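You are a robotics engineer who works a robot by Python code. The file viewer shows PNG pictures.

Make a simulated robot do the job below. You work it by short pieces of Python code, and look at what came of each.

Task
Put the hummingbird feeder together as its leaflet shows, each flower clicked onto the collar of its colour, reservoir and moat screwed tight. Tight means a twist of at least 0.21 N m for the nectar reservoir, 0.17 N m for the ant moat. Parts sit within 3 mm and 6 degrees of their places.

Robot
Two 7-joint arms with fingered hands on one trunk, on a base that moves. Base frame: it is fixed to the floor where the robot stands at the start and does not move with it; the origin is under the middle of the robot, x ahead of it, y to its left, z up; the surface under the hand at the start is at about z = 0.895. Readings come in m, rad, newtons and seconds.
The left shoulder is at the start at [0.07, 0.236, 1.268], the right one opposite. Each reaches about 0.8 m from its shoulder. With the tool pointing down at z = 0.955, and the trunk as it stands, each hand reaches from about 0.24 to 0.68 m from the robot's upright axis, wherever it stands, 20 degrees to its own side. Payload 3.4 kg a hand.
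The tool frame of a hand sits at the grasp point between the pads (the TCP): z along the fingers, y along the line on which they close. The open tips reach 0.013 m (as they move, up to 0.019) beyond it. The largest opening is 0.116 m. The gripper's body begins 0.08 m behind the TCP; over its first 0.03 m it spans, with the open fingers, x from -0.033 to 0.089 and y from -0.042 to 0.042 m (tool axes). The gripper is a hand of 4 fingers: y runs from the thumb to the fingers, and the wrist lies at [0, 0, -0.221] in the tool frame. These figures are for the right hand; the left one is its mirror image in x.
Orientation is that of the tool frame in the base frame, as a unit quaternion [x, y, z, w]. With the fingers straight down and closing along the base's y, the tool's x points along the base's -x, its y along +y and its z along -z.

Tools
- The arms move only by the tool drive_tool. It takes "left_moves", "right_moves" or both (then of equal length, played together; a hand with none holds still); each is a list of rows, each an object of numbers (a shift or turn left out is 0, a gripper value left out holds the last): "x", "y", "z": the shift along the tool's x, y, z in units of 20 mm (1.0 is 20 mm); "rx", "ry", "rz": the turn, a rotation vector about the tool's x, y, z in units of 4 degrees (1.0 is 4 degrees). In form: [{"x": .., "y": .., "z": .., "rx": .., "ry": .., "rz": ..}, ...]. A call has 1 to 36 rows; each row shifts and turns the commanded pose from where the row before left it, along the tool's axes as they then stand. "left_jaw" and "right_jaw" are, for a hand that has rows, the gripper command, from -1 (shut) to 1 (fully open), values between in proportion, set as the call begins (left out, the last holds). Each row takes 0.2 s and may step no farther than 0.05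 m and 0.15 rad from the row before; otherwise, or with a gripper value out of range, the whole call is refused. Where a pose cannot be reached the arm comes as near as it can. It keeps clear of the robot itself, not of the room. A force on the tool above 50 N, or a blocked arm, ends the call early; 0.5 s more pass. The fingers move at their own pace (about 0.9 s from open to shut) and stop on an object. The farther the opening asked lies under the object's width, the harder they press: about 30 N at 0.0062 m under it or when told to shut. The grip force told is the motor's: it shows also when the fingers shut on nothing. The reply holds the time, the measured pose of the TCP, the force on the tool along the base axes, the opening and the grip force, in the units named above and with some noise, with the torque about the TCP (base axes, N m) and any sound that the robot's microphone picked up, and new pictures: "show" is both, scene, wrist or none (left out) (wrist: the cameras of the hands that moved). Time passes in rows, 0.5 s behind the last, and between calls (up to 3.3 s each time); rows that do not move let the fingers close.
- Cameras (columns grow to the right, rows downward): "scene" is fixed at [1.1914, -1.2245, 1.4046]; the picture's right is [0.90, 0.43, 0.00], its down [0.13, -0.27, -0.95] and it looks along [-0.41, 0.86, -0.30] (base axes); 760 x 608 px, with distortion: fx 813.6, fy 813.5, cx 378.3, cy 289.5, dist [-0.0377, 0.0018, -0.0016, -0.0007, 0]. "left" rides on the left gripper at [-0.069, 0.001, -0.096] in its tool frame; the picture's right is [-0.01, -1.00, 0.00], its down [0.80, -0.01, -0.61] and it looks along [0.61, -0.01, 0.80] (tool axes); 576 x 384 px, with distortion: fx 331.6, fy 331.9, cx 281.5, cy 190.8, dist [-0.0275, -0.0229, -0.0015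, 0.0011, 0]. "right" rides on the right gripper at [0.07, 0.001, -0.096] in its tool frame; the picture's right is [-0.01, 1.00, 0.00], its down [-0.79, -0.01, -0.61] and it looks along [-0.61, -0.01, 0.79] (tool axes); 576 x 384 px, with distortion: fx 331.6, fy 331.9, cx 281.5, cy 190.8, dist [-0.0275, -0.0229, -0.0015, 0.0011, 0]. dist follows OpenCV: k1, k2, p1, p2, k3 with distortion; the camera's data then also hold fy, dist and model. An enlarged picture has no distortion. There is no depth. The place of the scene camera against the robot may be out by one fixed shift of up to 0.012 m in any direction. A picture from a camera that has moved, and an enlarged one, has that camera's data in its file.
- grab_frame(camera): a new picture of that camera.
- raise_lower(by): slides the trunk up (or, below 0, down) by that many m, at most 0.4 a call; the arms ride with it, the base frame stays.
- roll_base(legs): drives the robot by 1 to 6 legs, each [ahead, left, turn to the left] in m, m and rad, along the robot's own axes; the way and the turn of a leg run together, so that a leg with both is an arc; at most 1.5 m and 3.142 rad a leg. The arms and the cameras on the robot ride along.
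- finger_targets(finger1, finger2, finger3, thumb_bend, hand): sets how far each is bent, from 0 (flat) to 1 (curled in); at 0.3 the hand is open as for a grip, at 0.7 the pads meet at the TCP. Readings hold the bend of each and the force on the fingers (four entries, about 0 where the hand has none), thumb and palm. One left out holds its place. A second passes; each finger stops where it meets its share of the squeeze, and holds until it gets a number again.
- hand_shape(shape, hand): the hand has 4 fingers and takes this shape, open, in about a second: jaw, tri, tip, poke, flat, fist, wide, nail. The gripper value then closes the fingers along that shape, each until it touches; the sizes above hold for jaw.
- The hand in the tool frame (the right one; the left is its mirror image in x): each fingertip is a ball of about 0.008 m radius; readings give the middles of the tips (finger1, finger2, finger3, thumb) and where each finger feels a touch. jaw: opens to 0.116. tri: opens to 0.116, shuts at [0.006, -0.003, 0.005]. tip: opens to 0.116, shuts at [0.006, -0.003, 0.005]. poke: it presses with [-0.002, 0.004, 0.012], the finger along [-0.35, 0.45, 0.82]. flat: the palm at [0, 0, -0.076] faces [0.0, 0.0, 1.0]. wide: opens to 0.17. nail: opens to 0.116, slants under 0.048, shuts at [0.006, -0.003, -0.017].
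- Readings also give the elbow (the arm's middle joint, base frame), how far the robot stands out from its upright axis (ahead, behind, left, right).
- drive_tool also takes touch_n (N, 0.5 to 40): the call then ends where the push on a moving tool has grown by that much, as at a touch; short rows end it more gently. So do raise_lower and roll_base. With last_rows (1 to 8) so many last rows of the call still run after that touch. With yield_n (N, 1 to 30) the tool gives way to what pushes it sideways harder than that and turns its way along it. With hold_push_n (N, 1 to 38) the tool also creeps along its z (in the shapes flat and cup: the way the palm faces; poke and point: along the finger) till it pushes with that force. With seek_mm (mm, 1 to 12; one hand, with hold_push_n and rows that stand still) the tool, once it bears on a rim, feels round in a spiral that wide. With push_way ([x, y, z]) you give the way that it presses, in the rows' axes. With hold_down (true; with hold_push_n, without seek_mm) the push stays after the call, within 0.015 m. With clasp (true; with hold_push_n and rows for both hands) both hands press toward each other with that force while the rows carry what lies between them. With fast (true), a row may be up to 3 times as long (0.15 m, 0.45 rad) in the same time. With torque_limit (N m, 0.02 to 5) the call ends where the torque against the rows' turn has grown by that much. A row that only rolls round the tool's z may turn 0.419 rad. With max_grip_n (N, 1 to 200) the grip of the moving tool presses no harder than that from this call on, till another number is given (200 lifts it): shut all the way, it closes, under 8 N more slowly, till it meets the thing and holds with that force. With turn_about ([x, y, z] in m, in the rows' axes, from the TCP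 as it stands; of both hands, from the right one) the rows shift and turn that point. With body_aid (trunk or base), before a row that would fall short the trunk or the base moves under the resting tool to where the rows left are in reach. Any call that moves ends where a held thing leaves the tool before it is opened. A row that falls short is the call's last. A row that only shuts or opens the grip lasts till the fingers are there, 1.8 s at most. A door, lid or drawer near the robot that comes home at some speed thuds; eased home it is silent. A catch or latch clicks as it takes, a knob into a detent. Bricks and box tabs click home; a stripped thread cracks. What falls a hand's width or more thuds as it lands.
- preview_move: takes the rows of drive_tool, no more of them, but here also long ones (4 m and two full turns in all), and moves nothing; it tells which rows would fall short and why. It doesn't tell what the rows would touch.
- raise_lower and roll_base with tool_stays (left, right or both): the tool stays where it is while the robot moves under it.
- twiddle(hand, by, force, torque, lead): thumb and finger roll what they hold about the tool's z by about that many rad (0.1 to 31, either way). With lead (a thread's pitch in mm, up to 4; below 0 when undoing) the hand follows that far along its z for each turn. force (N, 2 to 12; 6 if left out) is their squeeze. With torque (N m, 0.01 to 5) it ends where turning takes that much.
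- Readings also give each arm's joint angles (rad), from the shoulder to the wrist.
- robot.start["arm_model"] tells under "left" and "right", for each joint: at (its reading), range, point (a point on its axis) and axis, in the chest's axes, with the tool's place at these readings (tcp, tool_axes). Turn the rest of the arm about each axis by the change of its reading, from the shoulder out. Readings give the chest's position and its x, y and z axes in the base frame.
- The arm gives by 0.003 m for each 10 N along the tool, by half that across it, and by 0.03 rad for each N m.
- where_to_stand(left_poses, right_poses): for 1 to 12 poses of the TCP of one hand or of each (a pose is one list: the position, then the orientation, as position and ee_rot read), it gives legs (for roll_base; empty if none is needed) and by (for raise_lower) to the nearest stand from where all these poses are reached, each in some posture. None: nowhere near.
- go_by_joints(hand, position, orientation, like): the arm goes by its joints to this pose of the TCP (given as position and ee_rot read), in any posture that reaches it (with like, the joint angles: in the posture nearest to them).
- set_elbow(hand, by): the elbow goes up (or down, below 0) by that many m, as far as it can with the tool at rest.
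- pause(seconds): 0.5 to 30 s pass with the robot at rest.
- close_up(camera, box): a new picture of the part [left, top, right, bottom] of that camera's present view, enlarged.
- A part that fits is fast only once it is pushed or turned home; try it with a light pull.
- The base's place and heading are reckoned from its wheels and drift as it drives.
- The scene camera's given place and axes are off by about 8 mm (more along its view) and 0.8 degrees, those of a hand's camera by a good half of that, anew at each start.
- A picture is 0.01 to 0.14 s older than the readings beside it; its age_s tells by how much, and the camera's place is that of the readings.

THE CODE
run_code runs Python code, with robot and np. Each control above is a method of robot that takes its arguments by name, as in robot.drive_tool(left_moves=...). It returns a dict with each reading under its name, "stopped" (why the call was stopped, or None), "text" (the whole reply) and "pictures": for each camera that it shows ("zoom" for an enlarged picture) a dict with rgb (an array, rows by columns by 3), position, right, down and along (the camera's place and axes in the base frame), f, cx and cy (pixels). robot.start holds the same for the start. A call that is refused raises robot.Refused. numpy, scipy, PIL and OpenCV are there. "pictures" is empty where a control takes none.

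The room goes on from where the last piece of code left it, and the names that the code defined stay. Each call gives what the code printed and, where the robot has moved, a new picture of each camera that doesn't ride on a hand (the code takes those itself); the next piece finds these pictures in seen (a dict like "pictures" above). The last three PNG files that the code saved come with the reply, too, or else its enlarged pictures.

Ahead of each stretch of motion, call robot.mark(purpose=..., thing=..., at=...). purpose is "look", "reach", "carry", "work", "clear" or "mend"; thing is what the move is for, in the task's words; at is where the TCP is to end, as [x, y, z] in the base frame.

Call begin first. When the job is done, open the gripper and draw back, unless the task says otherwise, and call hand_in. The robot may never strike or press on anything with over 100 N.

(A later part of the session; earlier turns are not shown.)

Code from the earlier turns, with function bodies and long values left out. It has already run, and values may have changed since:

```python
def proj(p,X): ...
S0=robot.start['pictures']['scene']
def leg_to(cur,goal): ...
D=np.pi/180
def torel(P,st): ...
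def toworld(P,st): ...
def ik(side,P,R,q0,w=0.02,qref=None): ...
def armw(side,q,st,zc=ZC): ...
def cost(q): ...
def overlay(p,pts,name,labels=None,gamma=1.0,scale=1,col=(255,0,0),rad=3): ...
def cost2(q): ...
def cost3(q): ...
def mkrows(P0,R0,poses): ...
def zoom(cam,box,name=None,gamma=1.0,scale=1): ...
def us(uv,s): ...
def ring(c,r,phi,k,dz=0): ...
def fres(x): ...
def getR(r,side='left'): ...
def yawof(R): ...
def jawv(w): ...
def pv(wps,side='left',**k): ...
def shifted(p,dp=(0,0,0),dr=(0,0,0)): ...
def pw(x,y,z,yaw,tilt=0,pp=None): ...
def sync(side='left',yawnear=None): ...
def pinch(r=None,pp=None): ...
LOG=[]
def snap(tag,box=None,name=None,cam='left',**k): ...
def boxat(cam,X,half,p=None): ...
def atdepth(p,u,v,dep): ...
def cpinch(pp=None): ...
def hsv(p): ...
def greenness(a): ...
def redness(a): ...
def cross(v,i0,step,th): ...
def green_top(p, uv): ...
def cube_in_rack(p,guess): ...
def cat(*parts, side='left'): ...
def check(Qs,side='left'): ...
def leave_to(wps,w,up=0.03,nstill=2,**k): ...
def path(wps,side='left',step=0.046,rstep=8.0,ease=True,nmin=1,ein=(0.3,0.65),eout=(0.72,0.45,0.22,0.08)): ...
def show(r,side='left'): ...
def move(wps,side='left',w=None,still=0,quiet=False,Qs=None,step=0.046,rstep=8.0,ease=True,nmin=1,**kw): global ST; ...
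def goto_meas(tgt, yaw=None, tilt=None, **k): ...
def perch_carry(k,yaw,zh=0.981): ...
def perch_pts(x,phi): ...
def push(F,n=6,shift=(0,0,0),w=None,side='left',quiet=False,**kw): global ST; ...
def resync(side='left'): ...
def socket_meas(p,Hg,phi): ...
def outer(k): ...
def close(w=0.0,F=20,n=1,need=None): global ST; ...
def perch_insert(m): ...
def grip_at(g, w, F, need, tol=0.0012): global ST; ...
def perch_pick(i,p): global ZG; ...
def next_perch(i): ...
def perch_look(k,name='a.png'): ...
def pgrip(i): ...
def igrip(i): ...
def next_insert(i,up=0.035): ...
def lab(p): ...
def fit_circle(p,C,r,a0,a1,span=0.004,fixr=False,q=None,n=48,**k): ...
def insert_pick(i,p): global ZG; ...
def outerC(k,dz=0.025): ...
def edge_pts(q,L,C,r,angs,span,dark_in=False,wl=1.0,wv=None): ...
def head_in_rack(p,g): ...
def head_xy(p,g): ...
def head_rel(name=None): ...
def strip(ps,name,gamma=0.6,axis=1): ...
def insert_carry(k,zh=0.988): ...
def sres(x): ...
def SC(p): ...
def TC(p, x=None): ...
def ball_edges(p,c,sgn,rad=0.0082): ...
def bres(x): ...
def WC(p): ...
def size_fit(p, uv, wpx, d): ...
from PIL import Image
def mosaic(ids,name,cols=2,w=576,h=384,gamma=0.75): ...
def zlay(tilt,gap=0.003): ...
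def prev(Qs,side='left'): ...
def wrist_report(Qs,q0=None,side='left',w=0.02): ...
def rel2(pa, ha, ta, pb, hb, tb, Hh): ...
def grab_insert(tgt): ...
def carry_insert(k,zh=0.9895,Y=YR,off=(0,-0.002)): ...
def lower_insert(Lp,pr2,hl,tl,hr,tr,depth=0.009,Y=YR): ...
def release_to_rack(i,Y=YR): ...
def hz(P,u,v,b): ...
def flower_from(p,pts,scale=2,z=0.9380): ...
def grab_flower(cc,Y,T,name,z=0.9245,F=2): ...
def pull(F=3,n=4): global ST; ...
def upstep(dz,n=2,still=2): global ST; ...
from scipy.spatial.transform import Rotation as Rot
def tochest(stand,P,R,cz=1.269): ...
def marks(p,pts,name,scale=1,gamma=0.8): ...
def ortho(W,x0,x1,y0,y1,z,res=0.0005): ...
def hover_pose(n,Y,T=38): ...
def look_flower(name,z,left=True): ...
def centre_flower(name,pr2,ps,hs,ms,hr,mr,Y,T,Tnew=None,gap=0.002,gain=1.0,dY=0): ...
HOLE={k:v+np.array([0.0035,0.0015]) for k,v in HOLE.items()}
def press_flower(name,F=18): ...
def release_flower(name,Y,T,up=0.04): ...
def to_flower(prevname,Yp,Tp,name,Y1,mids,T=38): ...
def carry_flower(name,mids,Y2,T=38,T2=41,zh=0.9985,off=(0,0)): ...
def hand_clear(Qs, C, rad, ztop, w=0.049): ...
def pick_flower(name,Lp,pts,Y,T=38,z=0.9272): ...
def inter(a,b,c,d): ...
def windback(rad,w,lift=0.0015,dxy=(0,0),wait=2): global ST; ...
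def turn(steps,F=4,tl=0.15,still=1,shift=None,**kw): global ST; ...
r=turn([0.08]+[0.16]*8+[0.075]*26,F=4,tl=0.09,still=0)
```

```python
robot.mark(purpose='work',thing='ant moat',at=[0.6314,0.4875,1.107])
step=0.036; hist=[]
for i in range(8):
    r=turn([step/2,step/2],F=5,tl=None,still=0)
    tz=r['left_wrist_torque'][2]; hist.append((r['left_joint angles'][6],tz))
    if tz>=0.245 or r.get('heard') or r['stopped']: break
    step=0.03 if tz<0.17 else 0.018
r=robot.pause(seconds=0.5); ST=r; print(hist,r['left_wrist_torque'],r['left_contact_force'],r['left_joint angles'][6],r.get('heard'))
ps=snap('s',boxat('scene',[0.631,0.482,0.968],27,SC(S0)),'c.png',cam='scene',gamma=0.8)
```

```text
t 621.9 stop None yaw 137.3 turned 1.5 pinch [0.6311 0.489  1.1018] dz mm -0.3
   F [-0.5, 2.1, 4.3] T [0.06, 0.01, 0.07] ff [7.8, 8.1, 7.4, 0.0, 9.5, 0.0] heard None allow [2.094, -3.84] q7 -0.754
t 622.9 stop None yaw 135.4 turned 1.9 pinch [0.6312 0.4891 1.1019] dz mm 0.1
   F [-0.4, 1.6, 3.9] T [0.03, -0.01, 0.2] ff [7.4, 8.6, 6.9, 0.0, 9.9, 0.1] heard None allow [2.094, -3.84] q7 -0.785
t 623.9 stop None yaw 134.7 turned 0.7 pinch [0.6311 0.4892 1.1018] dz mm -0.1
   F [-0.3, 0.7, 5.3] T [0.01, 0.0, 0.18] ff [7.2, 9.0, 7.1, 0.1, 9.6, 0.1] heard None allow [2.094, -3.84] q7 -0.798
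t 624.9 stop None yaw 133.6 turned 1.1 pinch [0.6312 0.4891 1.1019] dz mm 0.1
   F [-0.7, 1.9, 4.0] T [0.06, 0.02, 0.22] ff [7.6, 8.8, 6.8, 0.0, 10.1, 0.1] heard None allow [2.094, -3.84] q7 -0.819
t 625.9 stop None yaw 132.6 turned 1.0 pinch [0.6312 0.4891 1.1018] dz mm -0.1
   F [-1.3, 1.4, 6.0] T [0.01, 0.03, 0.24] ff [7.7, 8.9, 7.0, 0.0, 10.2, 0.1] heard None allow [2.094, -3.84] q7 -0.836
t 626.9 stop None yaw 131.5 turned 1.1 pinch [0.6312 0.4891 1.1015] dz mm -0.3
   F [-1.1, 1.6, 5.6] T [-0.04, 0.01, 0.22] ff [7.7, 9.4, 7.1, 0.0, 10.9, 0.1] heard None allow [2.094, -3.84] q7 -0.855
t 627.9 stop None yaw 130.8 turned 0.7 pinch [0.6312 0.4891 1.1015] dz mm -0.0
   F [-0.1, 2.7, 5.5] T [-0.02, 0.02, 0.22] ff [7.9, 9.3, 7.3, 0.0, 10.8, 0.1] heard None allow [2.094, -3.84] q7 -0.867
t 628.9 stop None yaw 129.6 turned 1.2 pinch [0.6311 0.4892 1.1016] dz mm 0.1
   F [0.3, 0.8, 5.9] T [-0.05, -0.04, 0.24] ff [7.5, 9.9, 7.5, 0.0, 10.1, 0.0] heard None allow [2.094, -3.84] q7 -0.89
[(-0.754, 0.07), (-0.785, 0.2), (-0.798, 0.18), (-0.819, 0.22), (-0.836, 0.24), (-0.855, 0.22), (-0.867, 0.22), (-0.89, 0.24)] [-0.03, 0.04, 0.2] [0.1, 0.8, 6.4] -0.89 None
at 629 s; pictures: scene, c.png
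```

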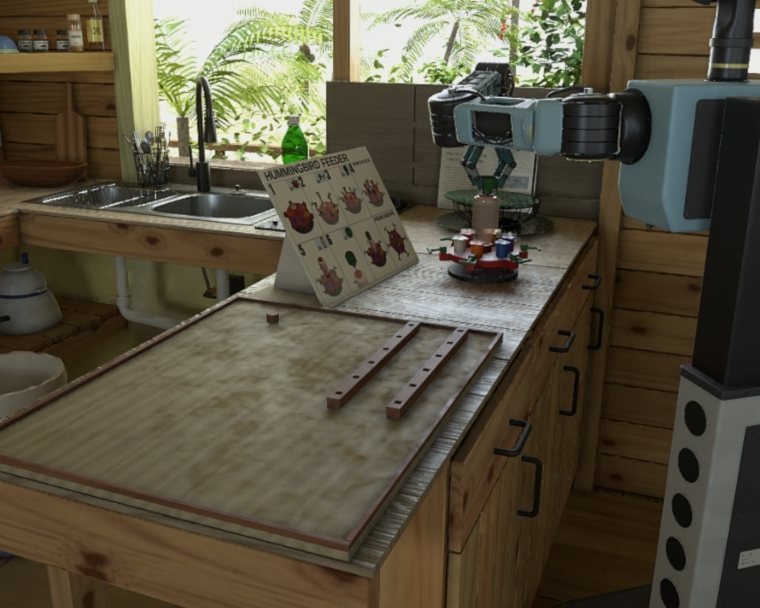

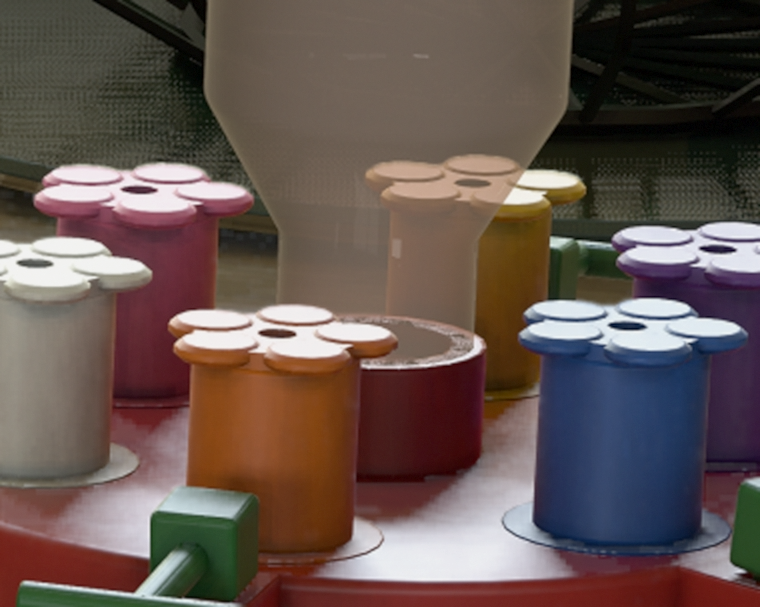

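```python
pA=snap('l',[170,110,386,270],'a.png',gamma=0.6,scale=1)
r=turn([0.0,0.0,0.006,0.006],F=5,tl=None,still=0,max_grip_n=14,left_jaw=-1)
print(r['left_gripper_force'])
pB=snap('l',[170,110,386,270],'b.png',gamma=0.6,scale=1)
```

```text
t 630.8 stop None yaw 128.9 turned 0.7 pinch [0.6306 0.4874 1.101 ] dz mm -0.5
   F [-0.9, 1.9, 5.7] T [-0.02, 0.0, 0.27] ff [13.5, 15.0, 12.8, 0.0, 16.3, 0.0] heard None allow [2.094, -4.014] q7 -0.897
14.7
at 631 s; pictures: scene, a.png, b.png
```

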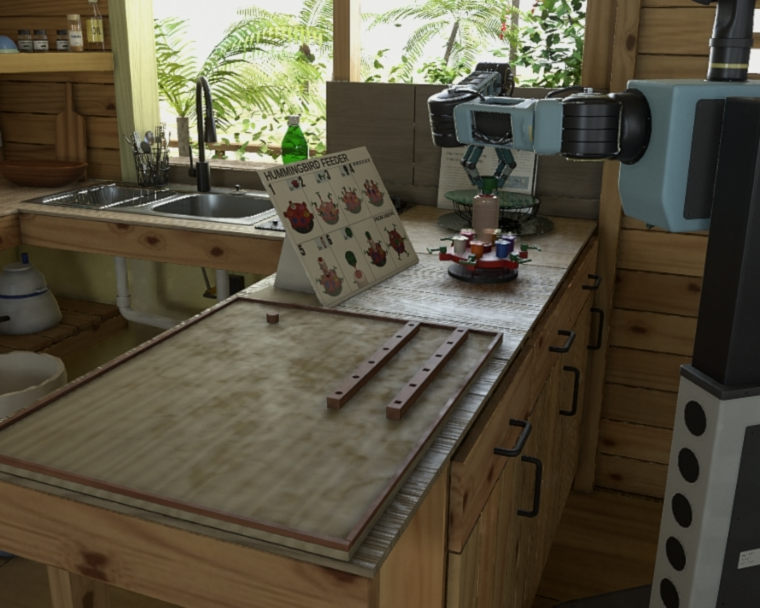

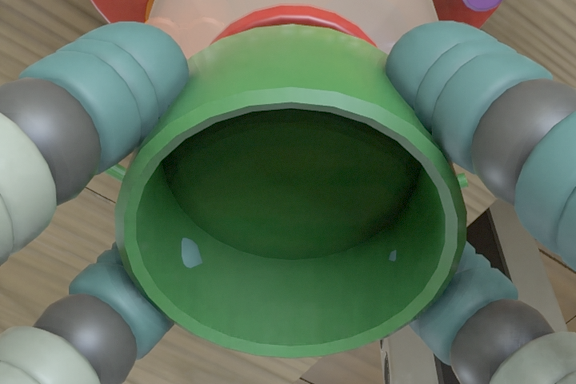

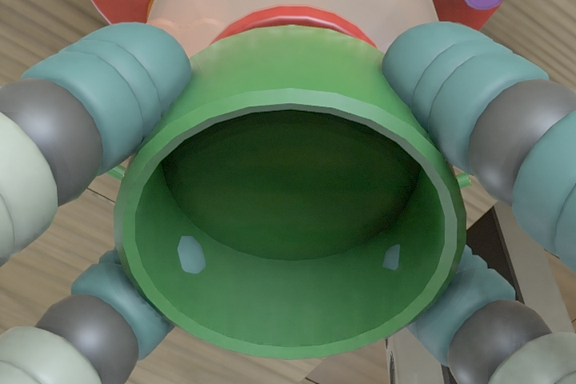

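```python
r=robot.pause(seconds=0.5); ST=r; print(r['left_wrist_torque'],r['left_contact_force'],r['left_joint angles'][6],r.get('heard'))
ps=snap('s',boxat('scene',[0.631,0.482,0.955],58,SC(S0)),'c.png',cam='scene',gamma=0.8)
pr=snap('r',None,'r.png',cam='right')
```

```text
[-0.05, 0.03, 0.22] [-1.0, 1.8, 5.5] -0.897 None
at 631 s; pictures: scene, c.png, r.png
```

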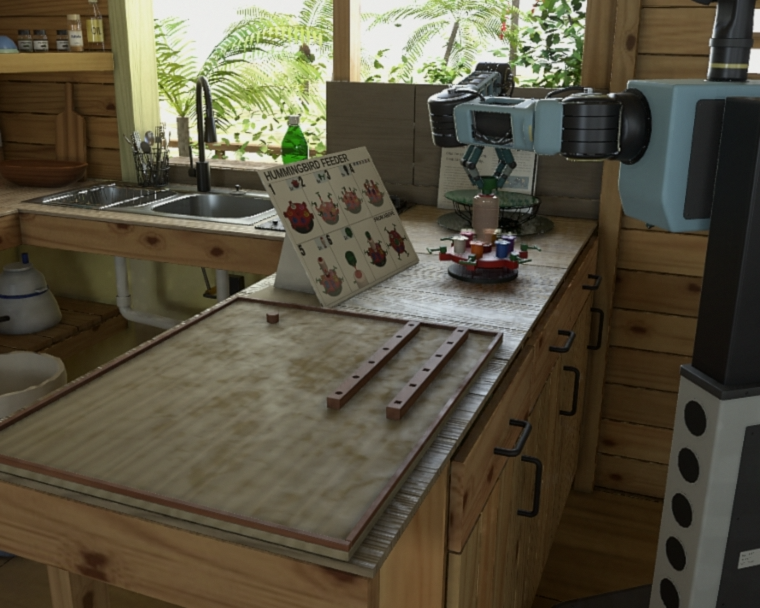

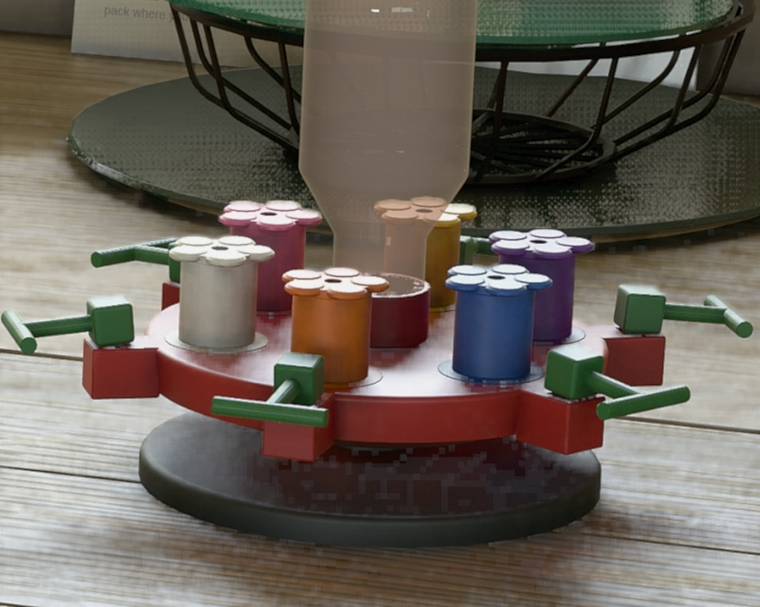

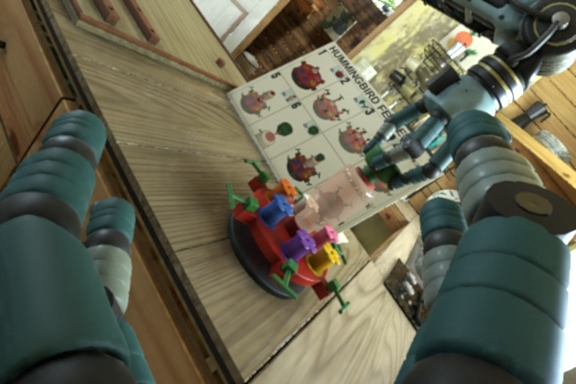

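```python
r=turn([0.01,0.01],F=5,tl=None,still=0)
if r['left_wrist_torque'][2]<0.265:
    r=turn([0.02,0.02],F=5,tl=None,still=0)
r=robot.pause(seconds=0.5); ST=r; print(r['left_wrist_torque'],r['left_contact_force'],r['left_joint angles'][6],r.get('heard'))
ps=snap('s',boxat('scene',[0.705,0.535,0.945],20,SC(S0)),'c.png',cam='scene',gamma=0.7)
ps=snap('s',boxat('scene',[0.64,0.40,0.945],20,SC(S0)),'d.png',cam='scene',gamma=0.7)
```

```text
t 632.4 stop None yaw 127.9 turned 1.0 pinch [0.6306 0.4873 1.1011] dz mm 0.1
   F [-1.1, 2.0, 3.2] T [0.02, 0.03, 0.24] ff [13.4, 15.6, 12.9, 0.0, 16.8, 0.0] heard None allow [1.92, -4.014] q7 -0.916
t 633.4 stop None yaw 125.5 turned 2.4 pinch [0.6304 0.4874 1.101 ] dz mm -0.1
   F [0.4, 1.1, 4.6] T [-0.03, 0.05, 0.33] ff [13.6, 16.1, 13.5, 0.0, 16.5, 0.0] heard None allow [1.92, -4.014] q7 -0.96
[-0.04, 0.03, 0.29] [-0.6, 1.0, 5.8] -0.96 None
at 634 s; pictures: scene, c.png, d.png
```

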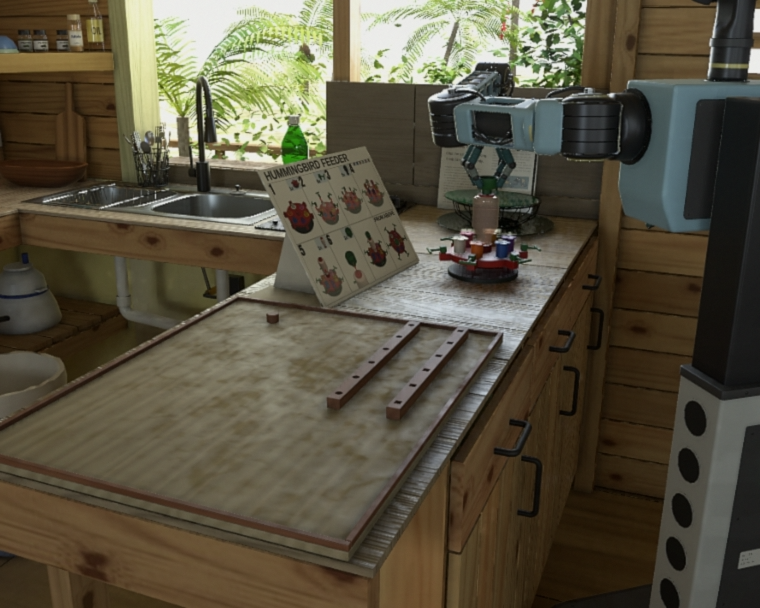

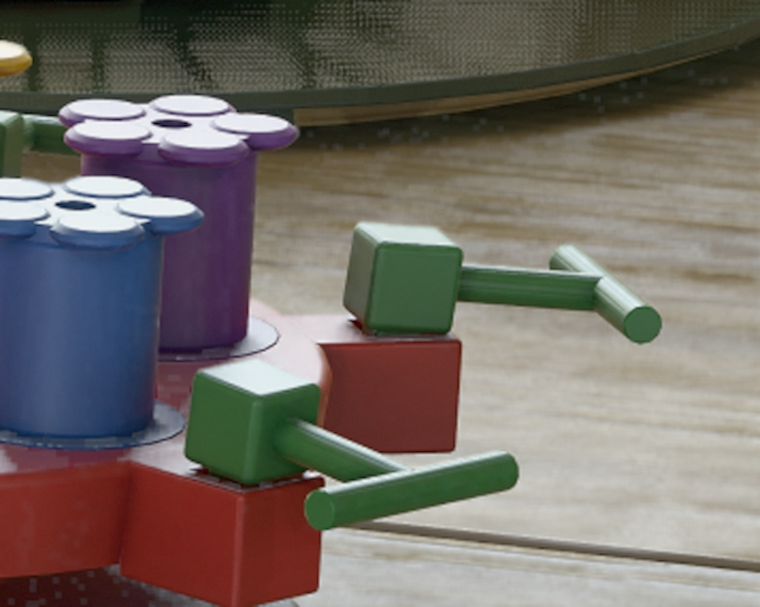

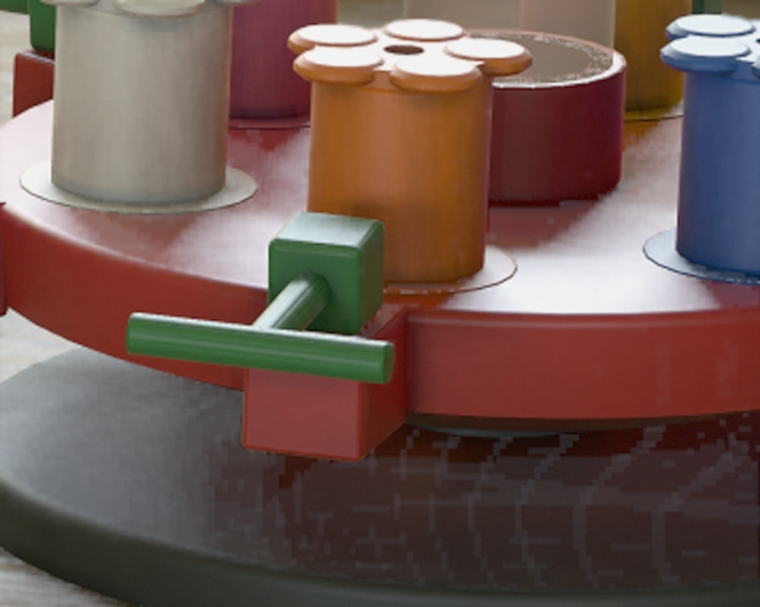

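```python
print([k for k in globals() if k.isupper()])
print(HOLE)
for k in ('SOCK','SOCKS','PERCH','AZ','COL'):
    if k in globals(): print(k,globals()[k])
pr=snap('r',boxat('right',[0.631,0.488,0.95],85),'r.png',cam='right',gamma=0.7,scale=2)
ps=snap('s',boxat('scene',[0.631,0.482,0.95],58,SC(S0)),'c.png',cam='scene',gamma=0.8,scale=2)
```

```text
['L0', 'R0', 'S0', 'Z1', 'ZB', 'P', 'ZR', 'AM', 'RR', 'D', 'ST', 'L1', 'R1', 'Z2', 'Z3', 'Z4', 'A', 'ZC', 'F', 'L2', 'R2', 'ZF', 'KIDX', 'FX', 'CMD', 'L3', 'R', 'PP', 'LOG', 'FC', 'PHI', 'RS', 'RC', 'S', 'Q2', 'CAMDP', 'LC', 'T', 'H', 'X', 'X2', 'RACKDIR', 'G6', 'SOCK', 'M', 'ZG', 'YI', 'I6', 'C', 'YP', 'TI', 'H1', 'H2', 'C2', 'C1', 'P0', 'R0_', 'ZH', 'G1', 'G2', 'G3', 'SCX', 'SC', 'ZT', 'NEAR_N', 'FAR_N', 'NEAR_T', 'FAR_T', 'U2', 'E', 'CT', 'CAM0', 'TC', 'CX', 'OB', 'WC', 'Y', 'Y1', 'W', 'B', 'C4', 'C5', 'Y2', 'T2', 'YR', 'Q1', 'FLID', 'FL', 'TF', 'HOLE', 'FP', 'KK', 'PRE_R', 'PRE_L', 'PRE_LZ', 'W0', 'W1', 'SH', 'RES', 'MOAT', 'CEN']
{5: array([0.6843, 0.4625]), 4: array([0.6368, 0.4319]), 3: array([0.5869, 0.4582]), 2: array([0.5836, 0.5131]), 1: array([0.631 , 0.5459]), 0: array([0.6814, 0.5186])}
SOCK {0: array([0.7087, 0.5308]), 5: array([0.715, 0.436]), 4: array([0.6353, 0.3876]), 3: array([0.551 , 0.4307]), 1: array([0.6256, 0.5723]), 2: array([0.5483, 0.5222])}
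at 634 s; pictures: r.png, c.png
```

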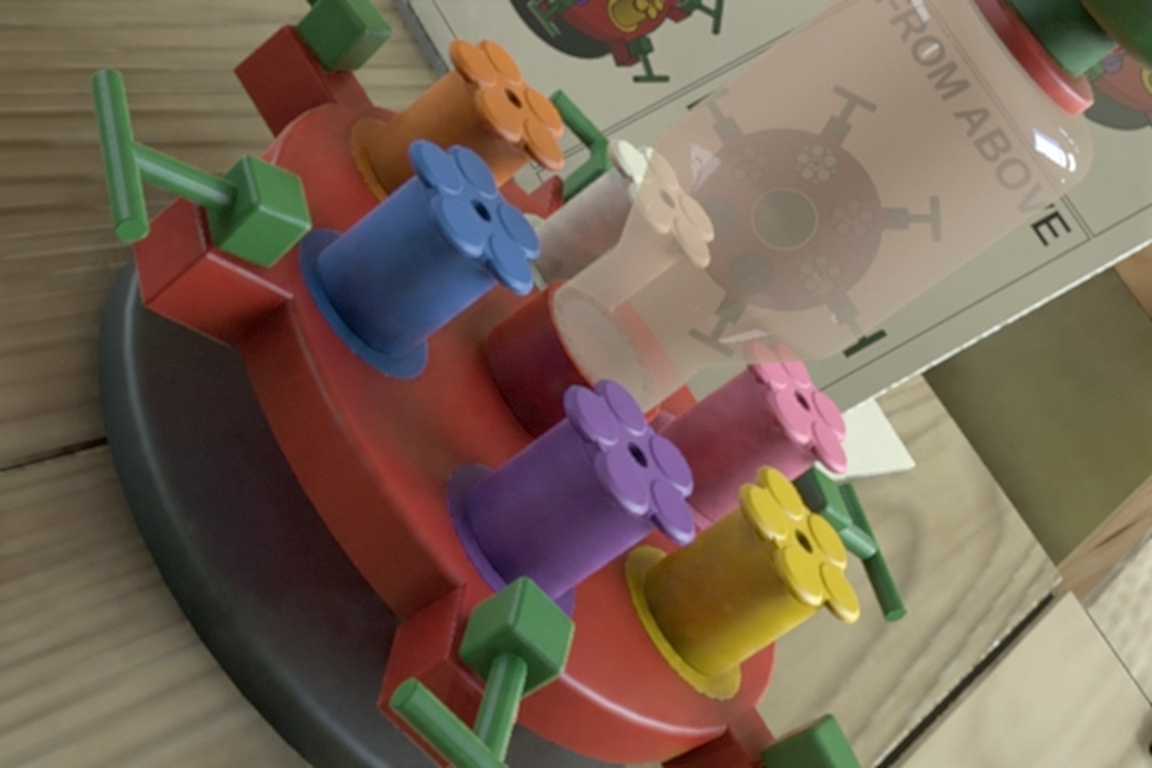

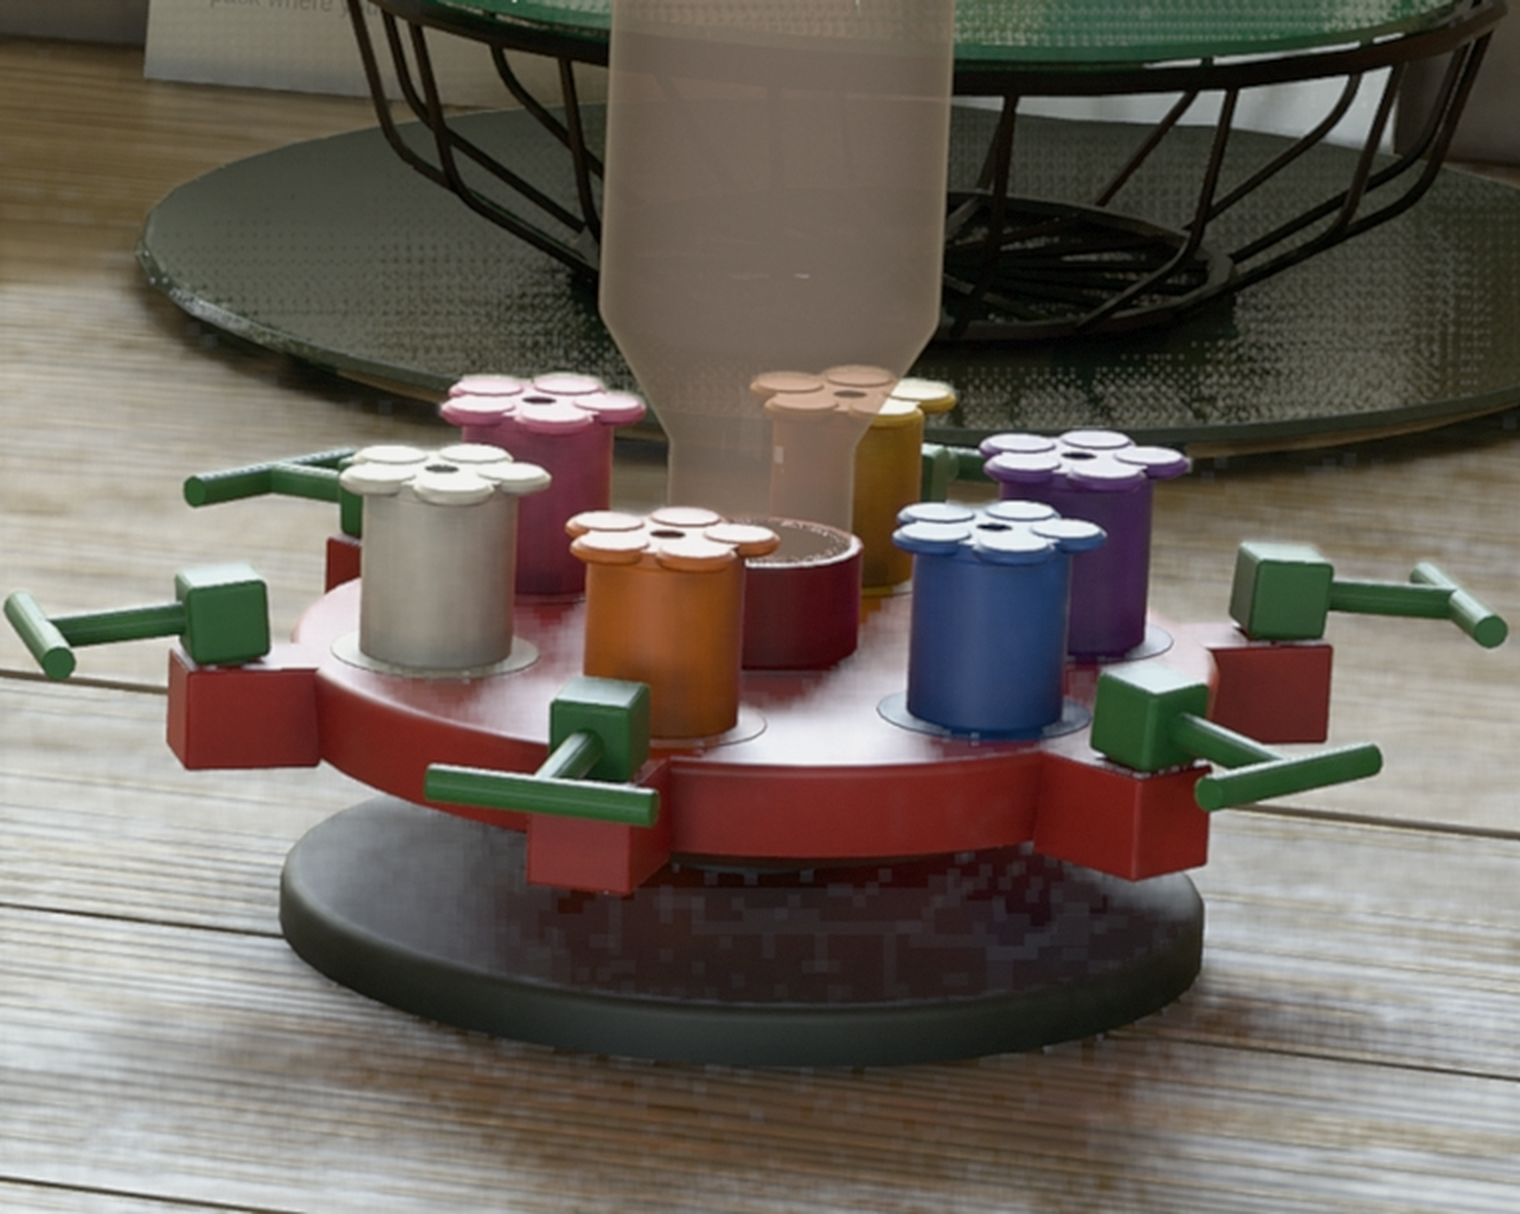

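```python
old=[p for p in LOG if p['tag']=='s' and abs(p['ST']['time']-522.4)<0.2][-1]
new=snap('s',boxat('scene',[0.631,0.482,1.02],60,SC(S0)),None,cam='scene')
a=np.asarray(old['rgb'])[400:608]; b=np.asarray(new['rgb'])[400:608]
mix=np.dstack([a[...,1],b[...,1],b[...,1]])
im=np.vstack([a,b,mix]); im=(255*(im/255.)**0.7).astype(np.uint8)
Image.fromarray(im).resize((1520,1248),Image.LANCZOS).save('cmp.png')
```

```text
at 634 s; pictures: cmp.png
```

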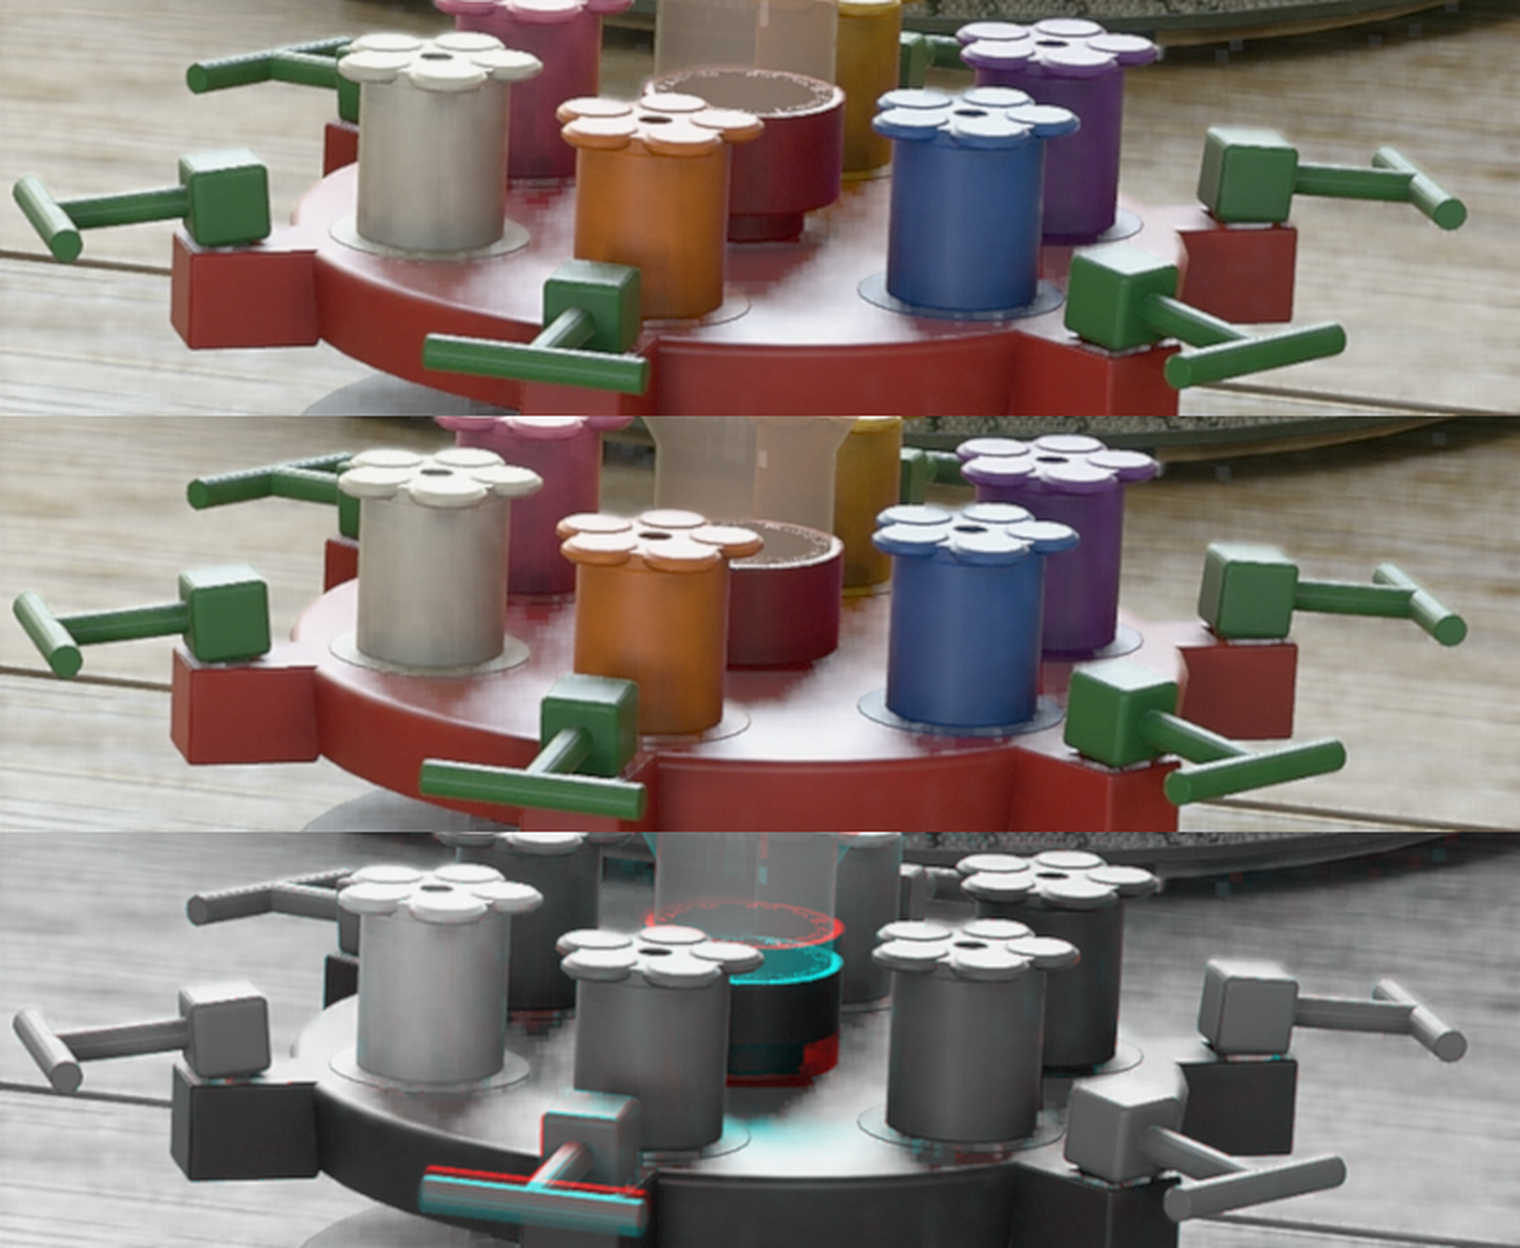

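```python
from scipy.optimize import least_squares
Sx=SC(ps)
holes={0:(1078,455),1:(849,394),2:(538,401),3:(441,469),4:(667,535),5:(993,527)}
def f1(v):
    cx,cy,ph,rr=v; return np.concatenate([2*proj(Sx,[cx+rr*np.cos(ph+k*np.pi/3),cy+rr*np.sin(ph+k*np.pi/3),0.978])-np.array(uv) for k,uv in holes.items()])
s=least_squares(f1,[0.631,0.485,0.5,0.057],x_scale=[1e-3,1e-3,0.02,1e-3]); cx,cy,ph,rr=s.x; print(s.x,ph/D,np.abs(s.fun).max())
obs={0:dict(a=(1492,631),b=(1424,576),s=(1332,597)),3:dict(a=(18,606),b=(58,663),s=(182,620)),4:dict(a=(431,783),b=(655,808),s=(587,742)),5:dict(a=(1210,796),b=(1370,759),s=(1186,728))}
def model(g,k,d):
    rb,zb,Ls,Lb=g; droop,yaw,roll=d; a=ph+k*np.pi/3
    Rk=Rot.from_euler('ZYX',[a+yaw,droop,roll]); B=np.array([cx+rb*np.cos(a),cy+rb*np.sin(a),zb])
    return B+Rk.apply([Ls,-Lb,0]),B+Rk.apply([Ls,Lb,0]),B+Rk.apply([0.007,0,0]),B+Rk.apply([Ls,0,0])
def f2(v):
    g=v[:4]; out=[]
    for i,(k,o) in enumerate(obs.items()):
        d=v[4+3*i:7+3*i]; A,B,S_,E_=[2*proj(Sx,X) for X in model(g,k,d)]
        out+=list(A-o['a'])+list(B-o['b']); t=(E_-S_)/np.linalg.norm(E_-S_); e=np.array(o['s'])-S_
        out+=[e[0]*t[1]-e[1]*t[0], 0.3*(e@t), d[2]/D*0.5, d[1]/D*0.2]
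    return np.array(out)
s=least_squares(f2,[0.083,0.952,0.03,0.02]+[0.05,0,0]*4,x_scale=[1e-3]*4+[0.02]*12)
print(s.x[:4],np.abs(s.fun).max().round(1))
for i,k in enumerate(obs): print(k,'droop,yaw,roll',(s.x[4+3*i:7+3*i]/D).round(1))
```

```text
[0.6329 0.4737 0.5761 0.056 ] 33.005536413901474 2.5146273904299505
[0.0943 0.9533 0.0315 0.0189] 6.6
0 droop,yaw,roll [8.1 0.6 0. ]
3 droop,yaw,roll [ 3.5  0.4 -0.1]
4 droop,yaw,roll [ 3.6  1.8 -0.4]
5 droop,yaw,roll [ 5.8  0.8 -0.2]
at 634 s; pictures: none, as the robot has not moved
```

```python
AX=np.array([0.6318,0.4878]); PH=33.0*D
def sockp(k,r=0.100,z=0.948): a=PH+k*np.pi/3; return np.array([AX[0]+r*np.cos(a),AX[1]+r*np.sin(a),z])
def avgzoom(cam,box,n=4):
    ps_=[zoom(cam,box) for i in range(n)]; p=dict(ps_[0]); p['rgb']=np.mean([np.asarray(q['rgb'],float) for q in ps_],0); return p
def view(p,name,c=None,half=(190,130),sc=3,g=0.6):
    a=np.asarray(p['rgb'],float); H,W=a.shape[:2]
    c=(W//2,H//2) if c is None else c
    x0,y0=max(0,int(c[0]-half[0])),max(0,int(c[1]-half[1])); a=a[y0:y0+2*half[1],x0:x0+2*half[0]]
    im=Image.fromarray((255*(a/255)**g).astype(np.uint8)).resize((a.shape[1]*sc,a.shape[0]*sc),Image.LANCZOS); im.save(name); p['off']=(x0,y0,sc); return im
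PS={}; PR={}
for k in (0,3,4,5):
    X=sockp(k)+[0,-0.012,0]; PS[k]=SC(avgzoom('scene',boxat('scene',X,63,SC(S0)))); 
for k in (0,3,5):
    X=sockp(k,0.105)+[0,-0.012,0]; view(PS[k],f's{k}.png',proj(PS[k],X),half=(110,70),sc=5); print(k,PS[k]['off'],PS[k]['f'])
```

```text
0 (282, 232, 5) 4880.1
3 (256, 233, 5) 4892.6
5 (279, 236, 5) 4883.8
at 634 s; pictures: s0.png, s3.png, s5.png
```

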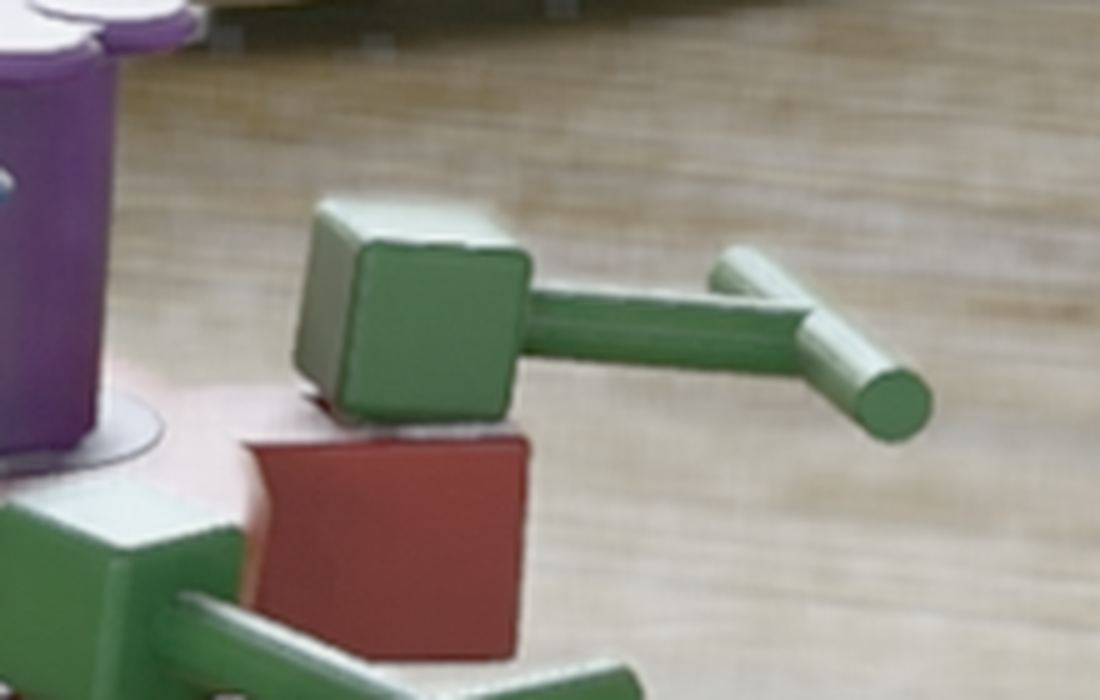

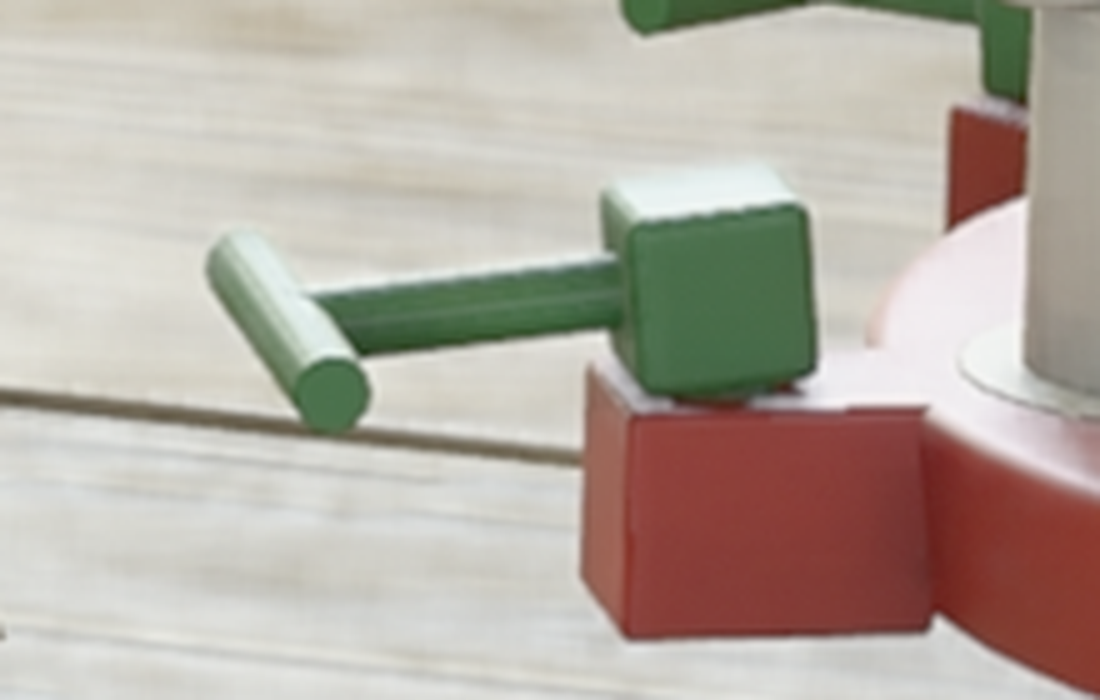

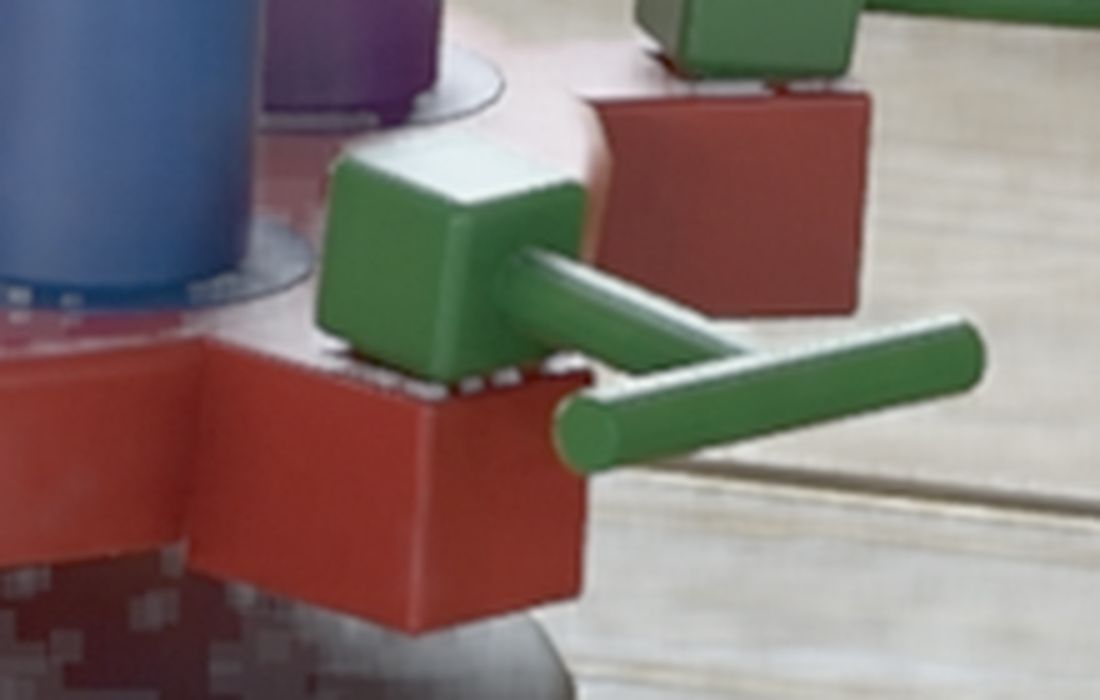

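```python
for k in (0,3,4,5):
    X=sockp(k,0.105)+[0.002,-0.012,0]; PS[k]=SC(avgzoom('scene',boxat('scene',X,20,SC(S0)),n=3))
for k in (0,3,5):
    view(PS[k],f's{k}.png',None,half=(250,160),sc=2); print(k,PS[k]['off'],PS[k]['f'])
```

```text
0 (130, 143, 2) 12123.4
3 (130, 143, 2) 12123.4
5 (130, 143, 2) 12123.4
at 634 s; pictures: s0.png, s3.png, s5.png
```

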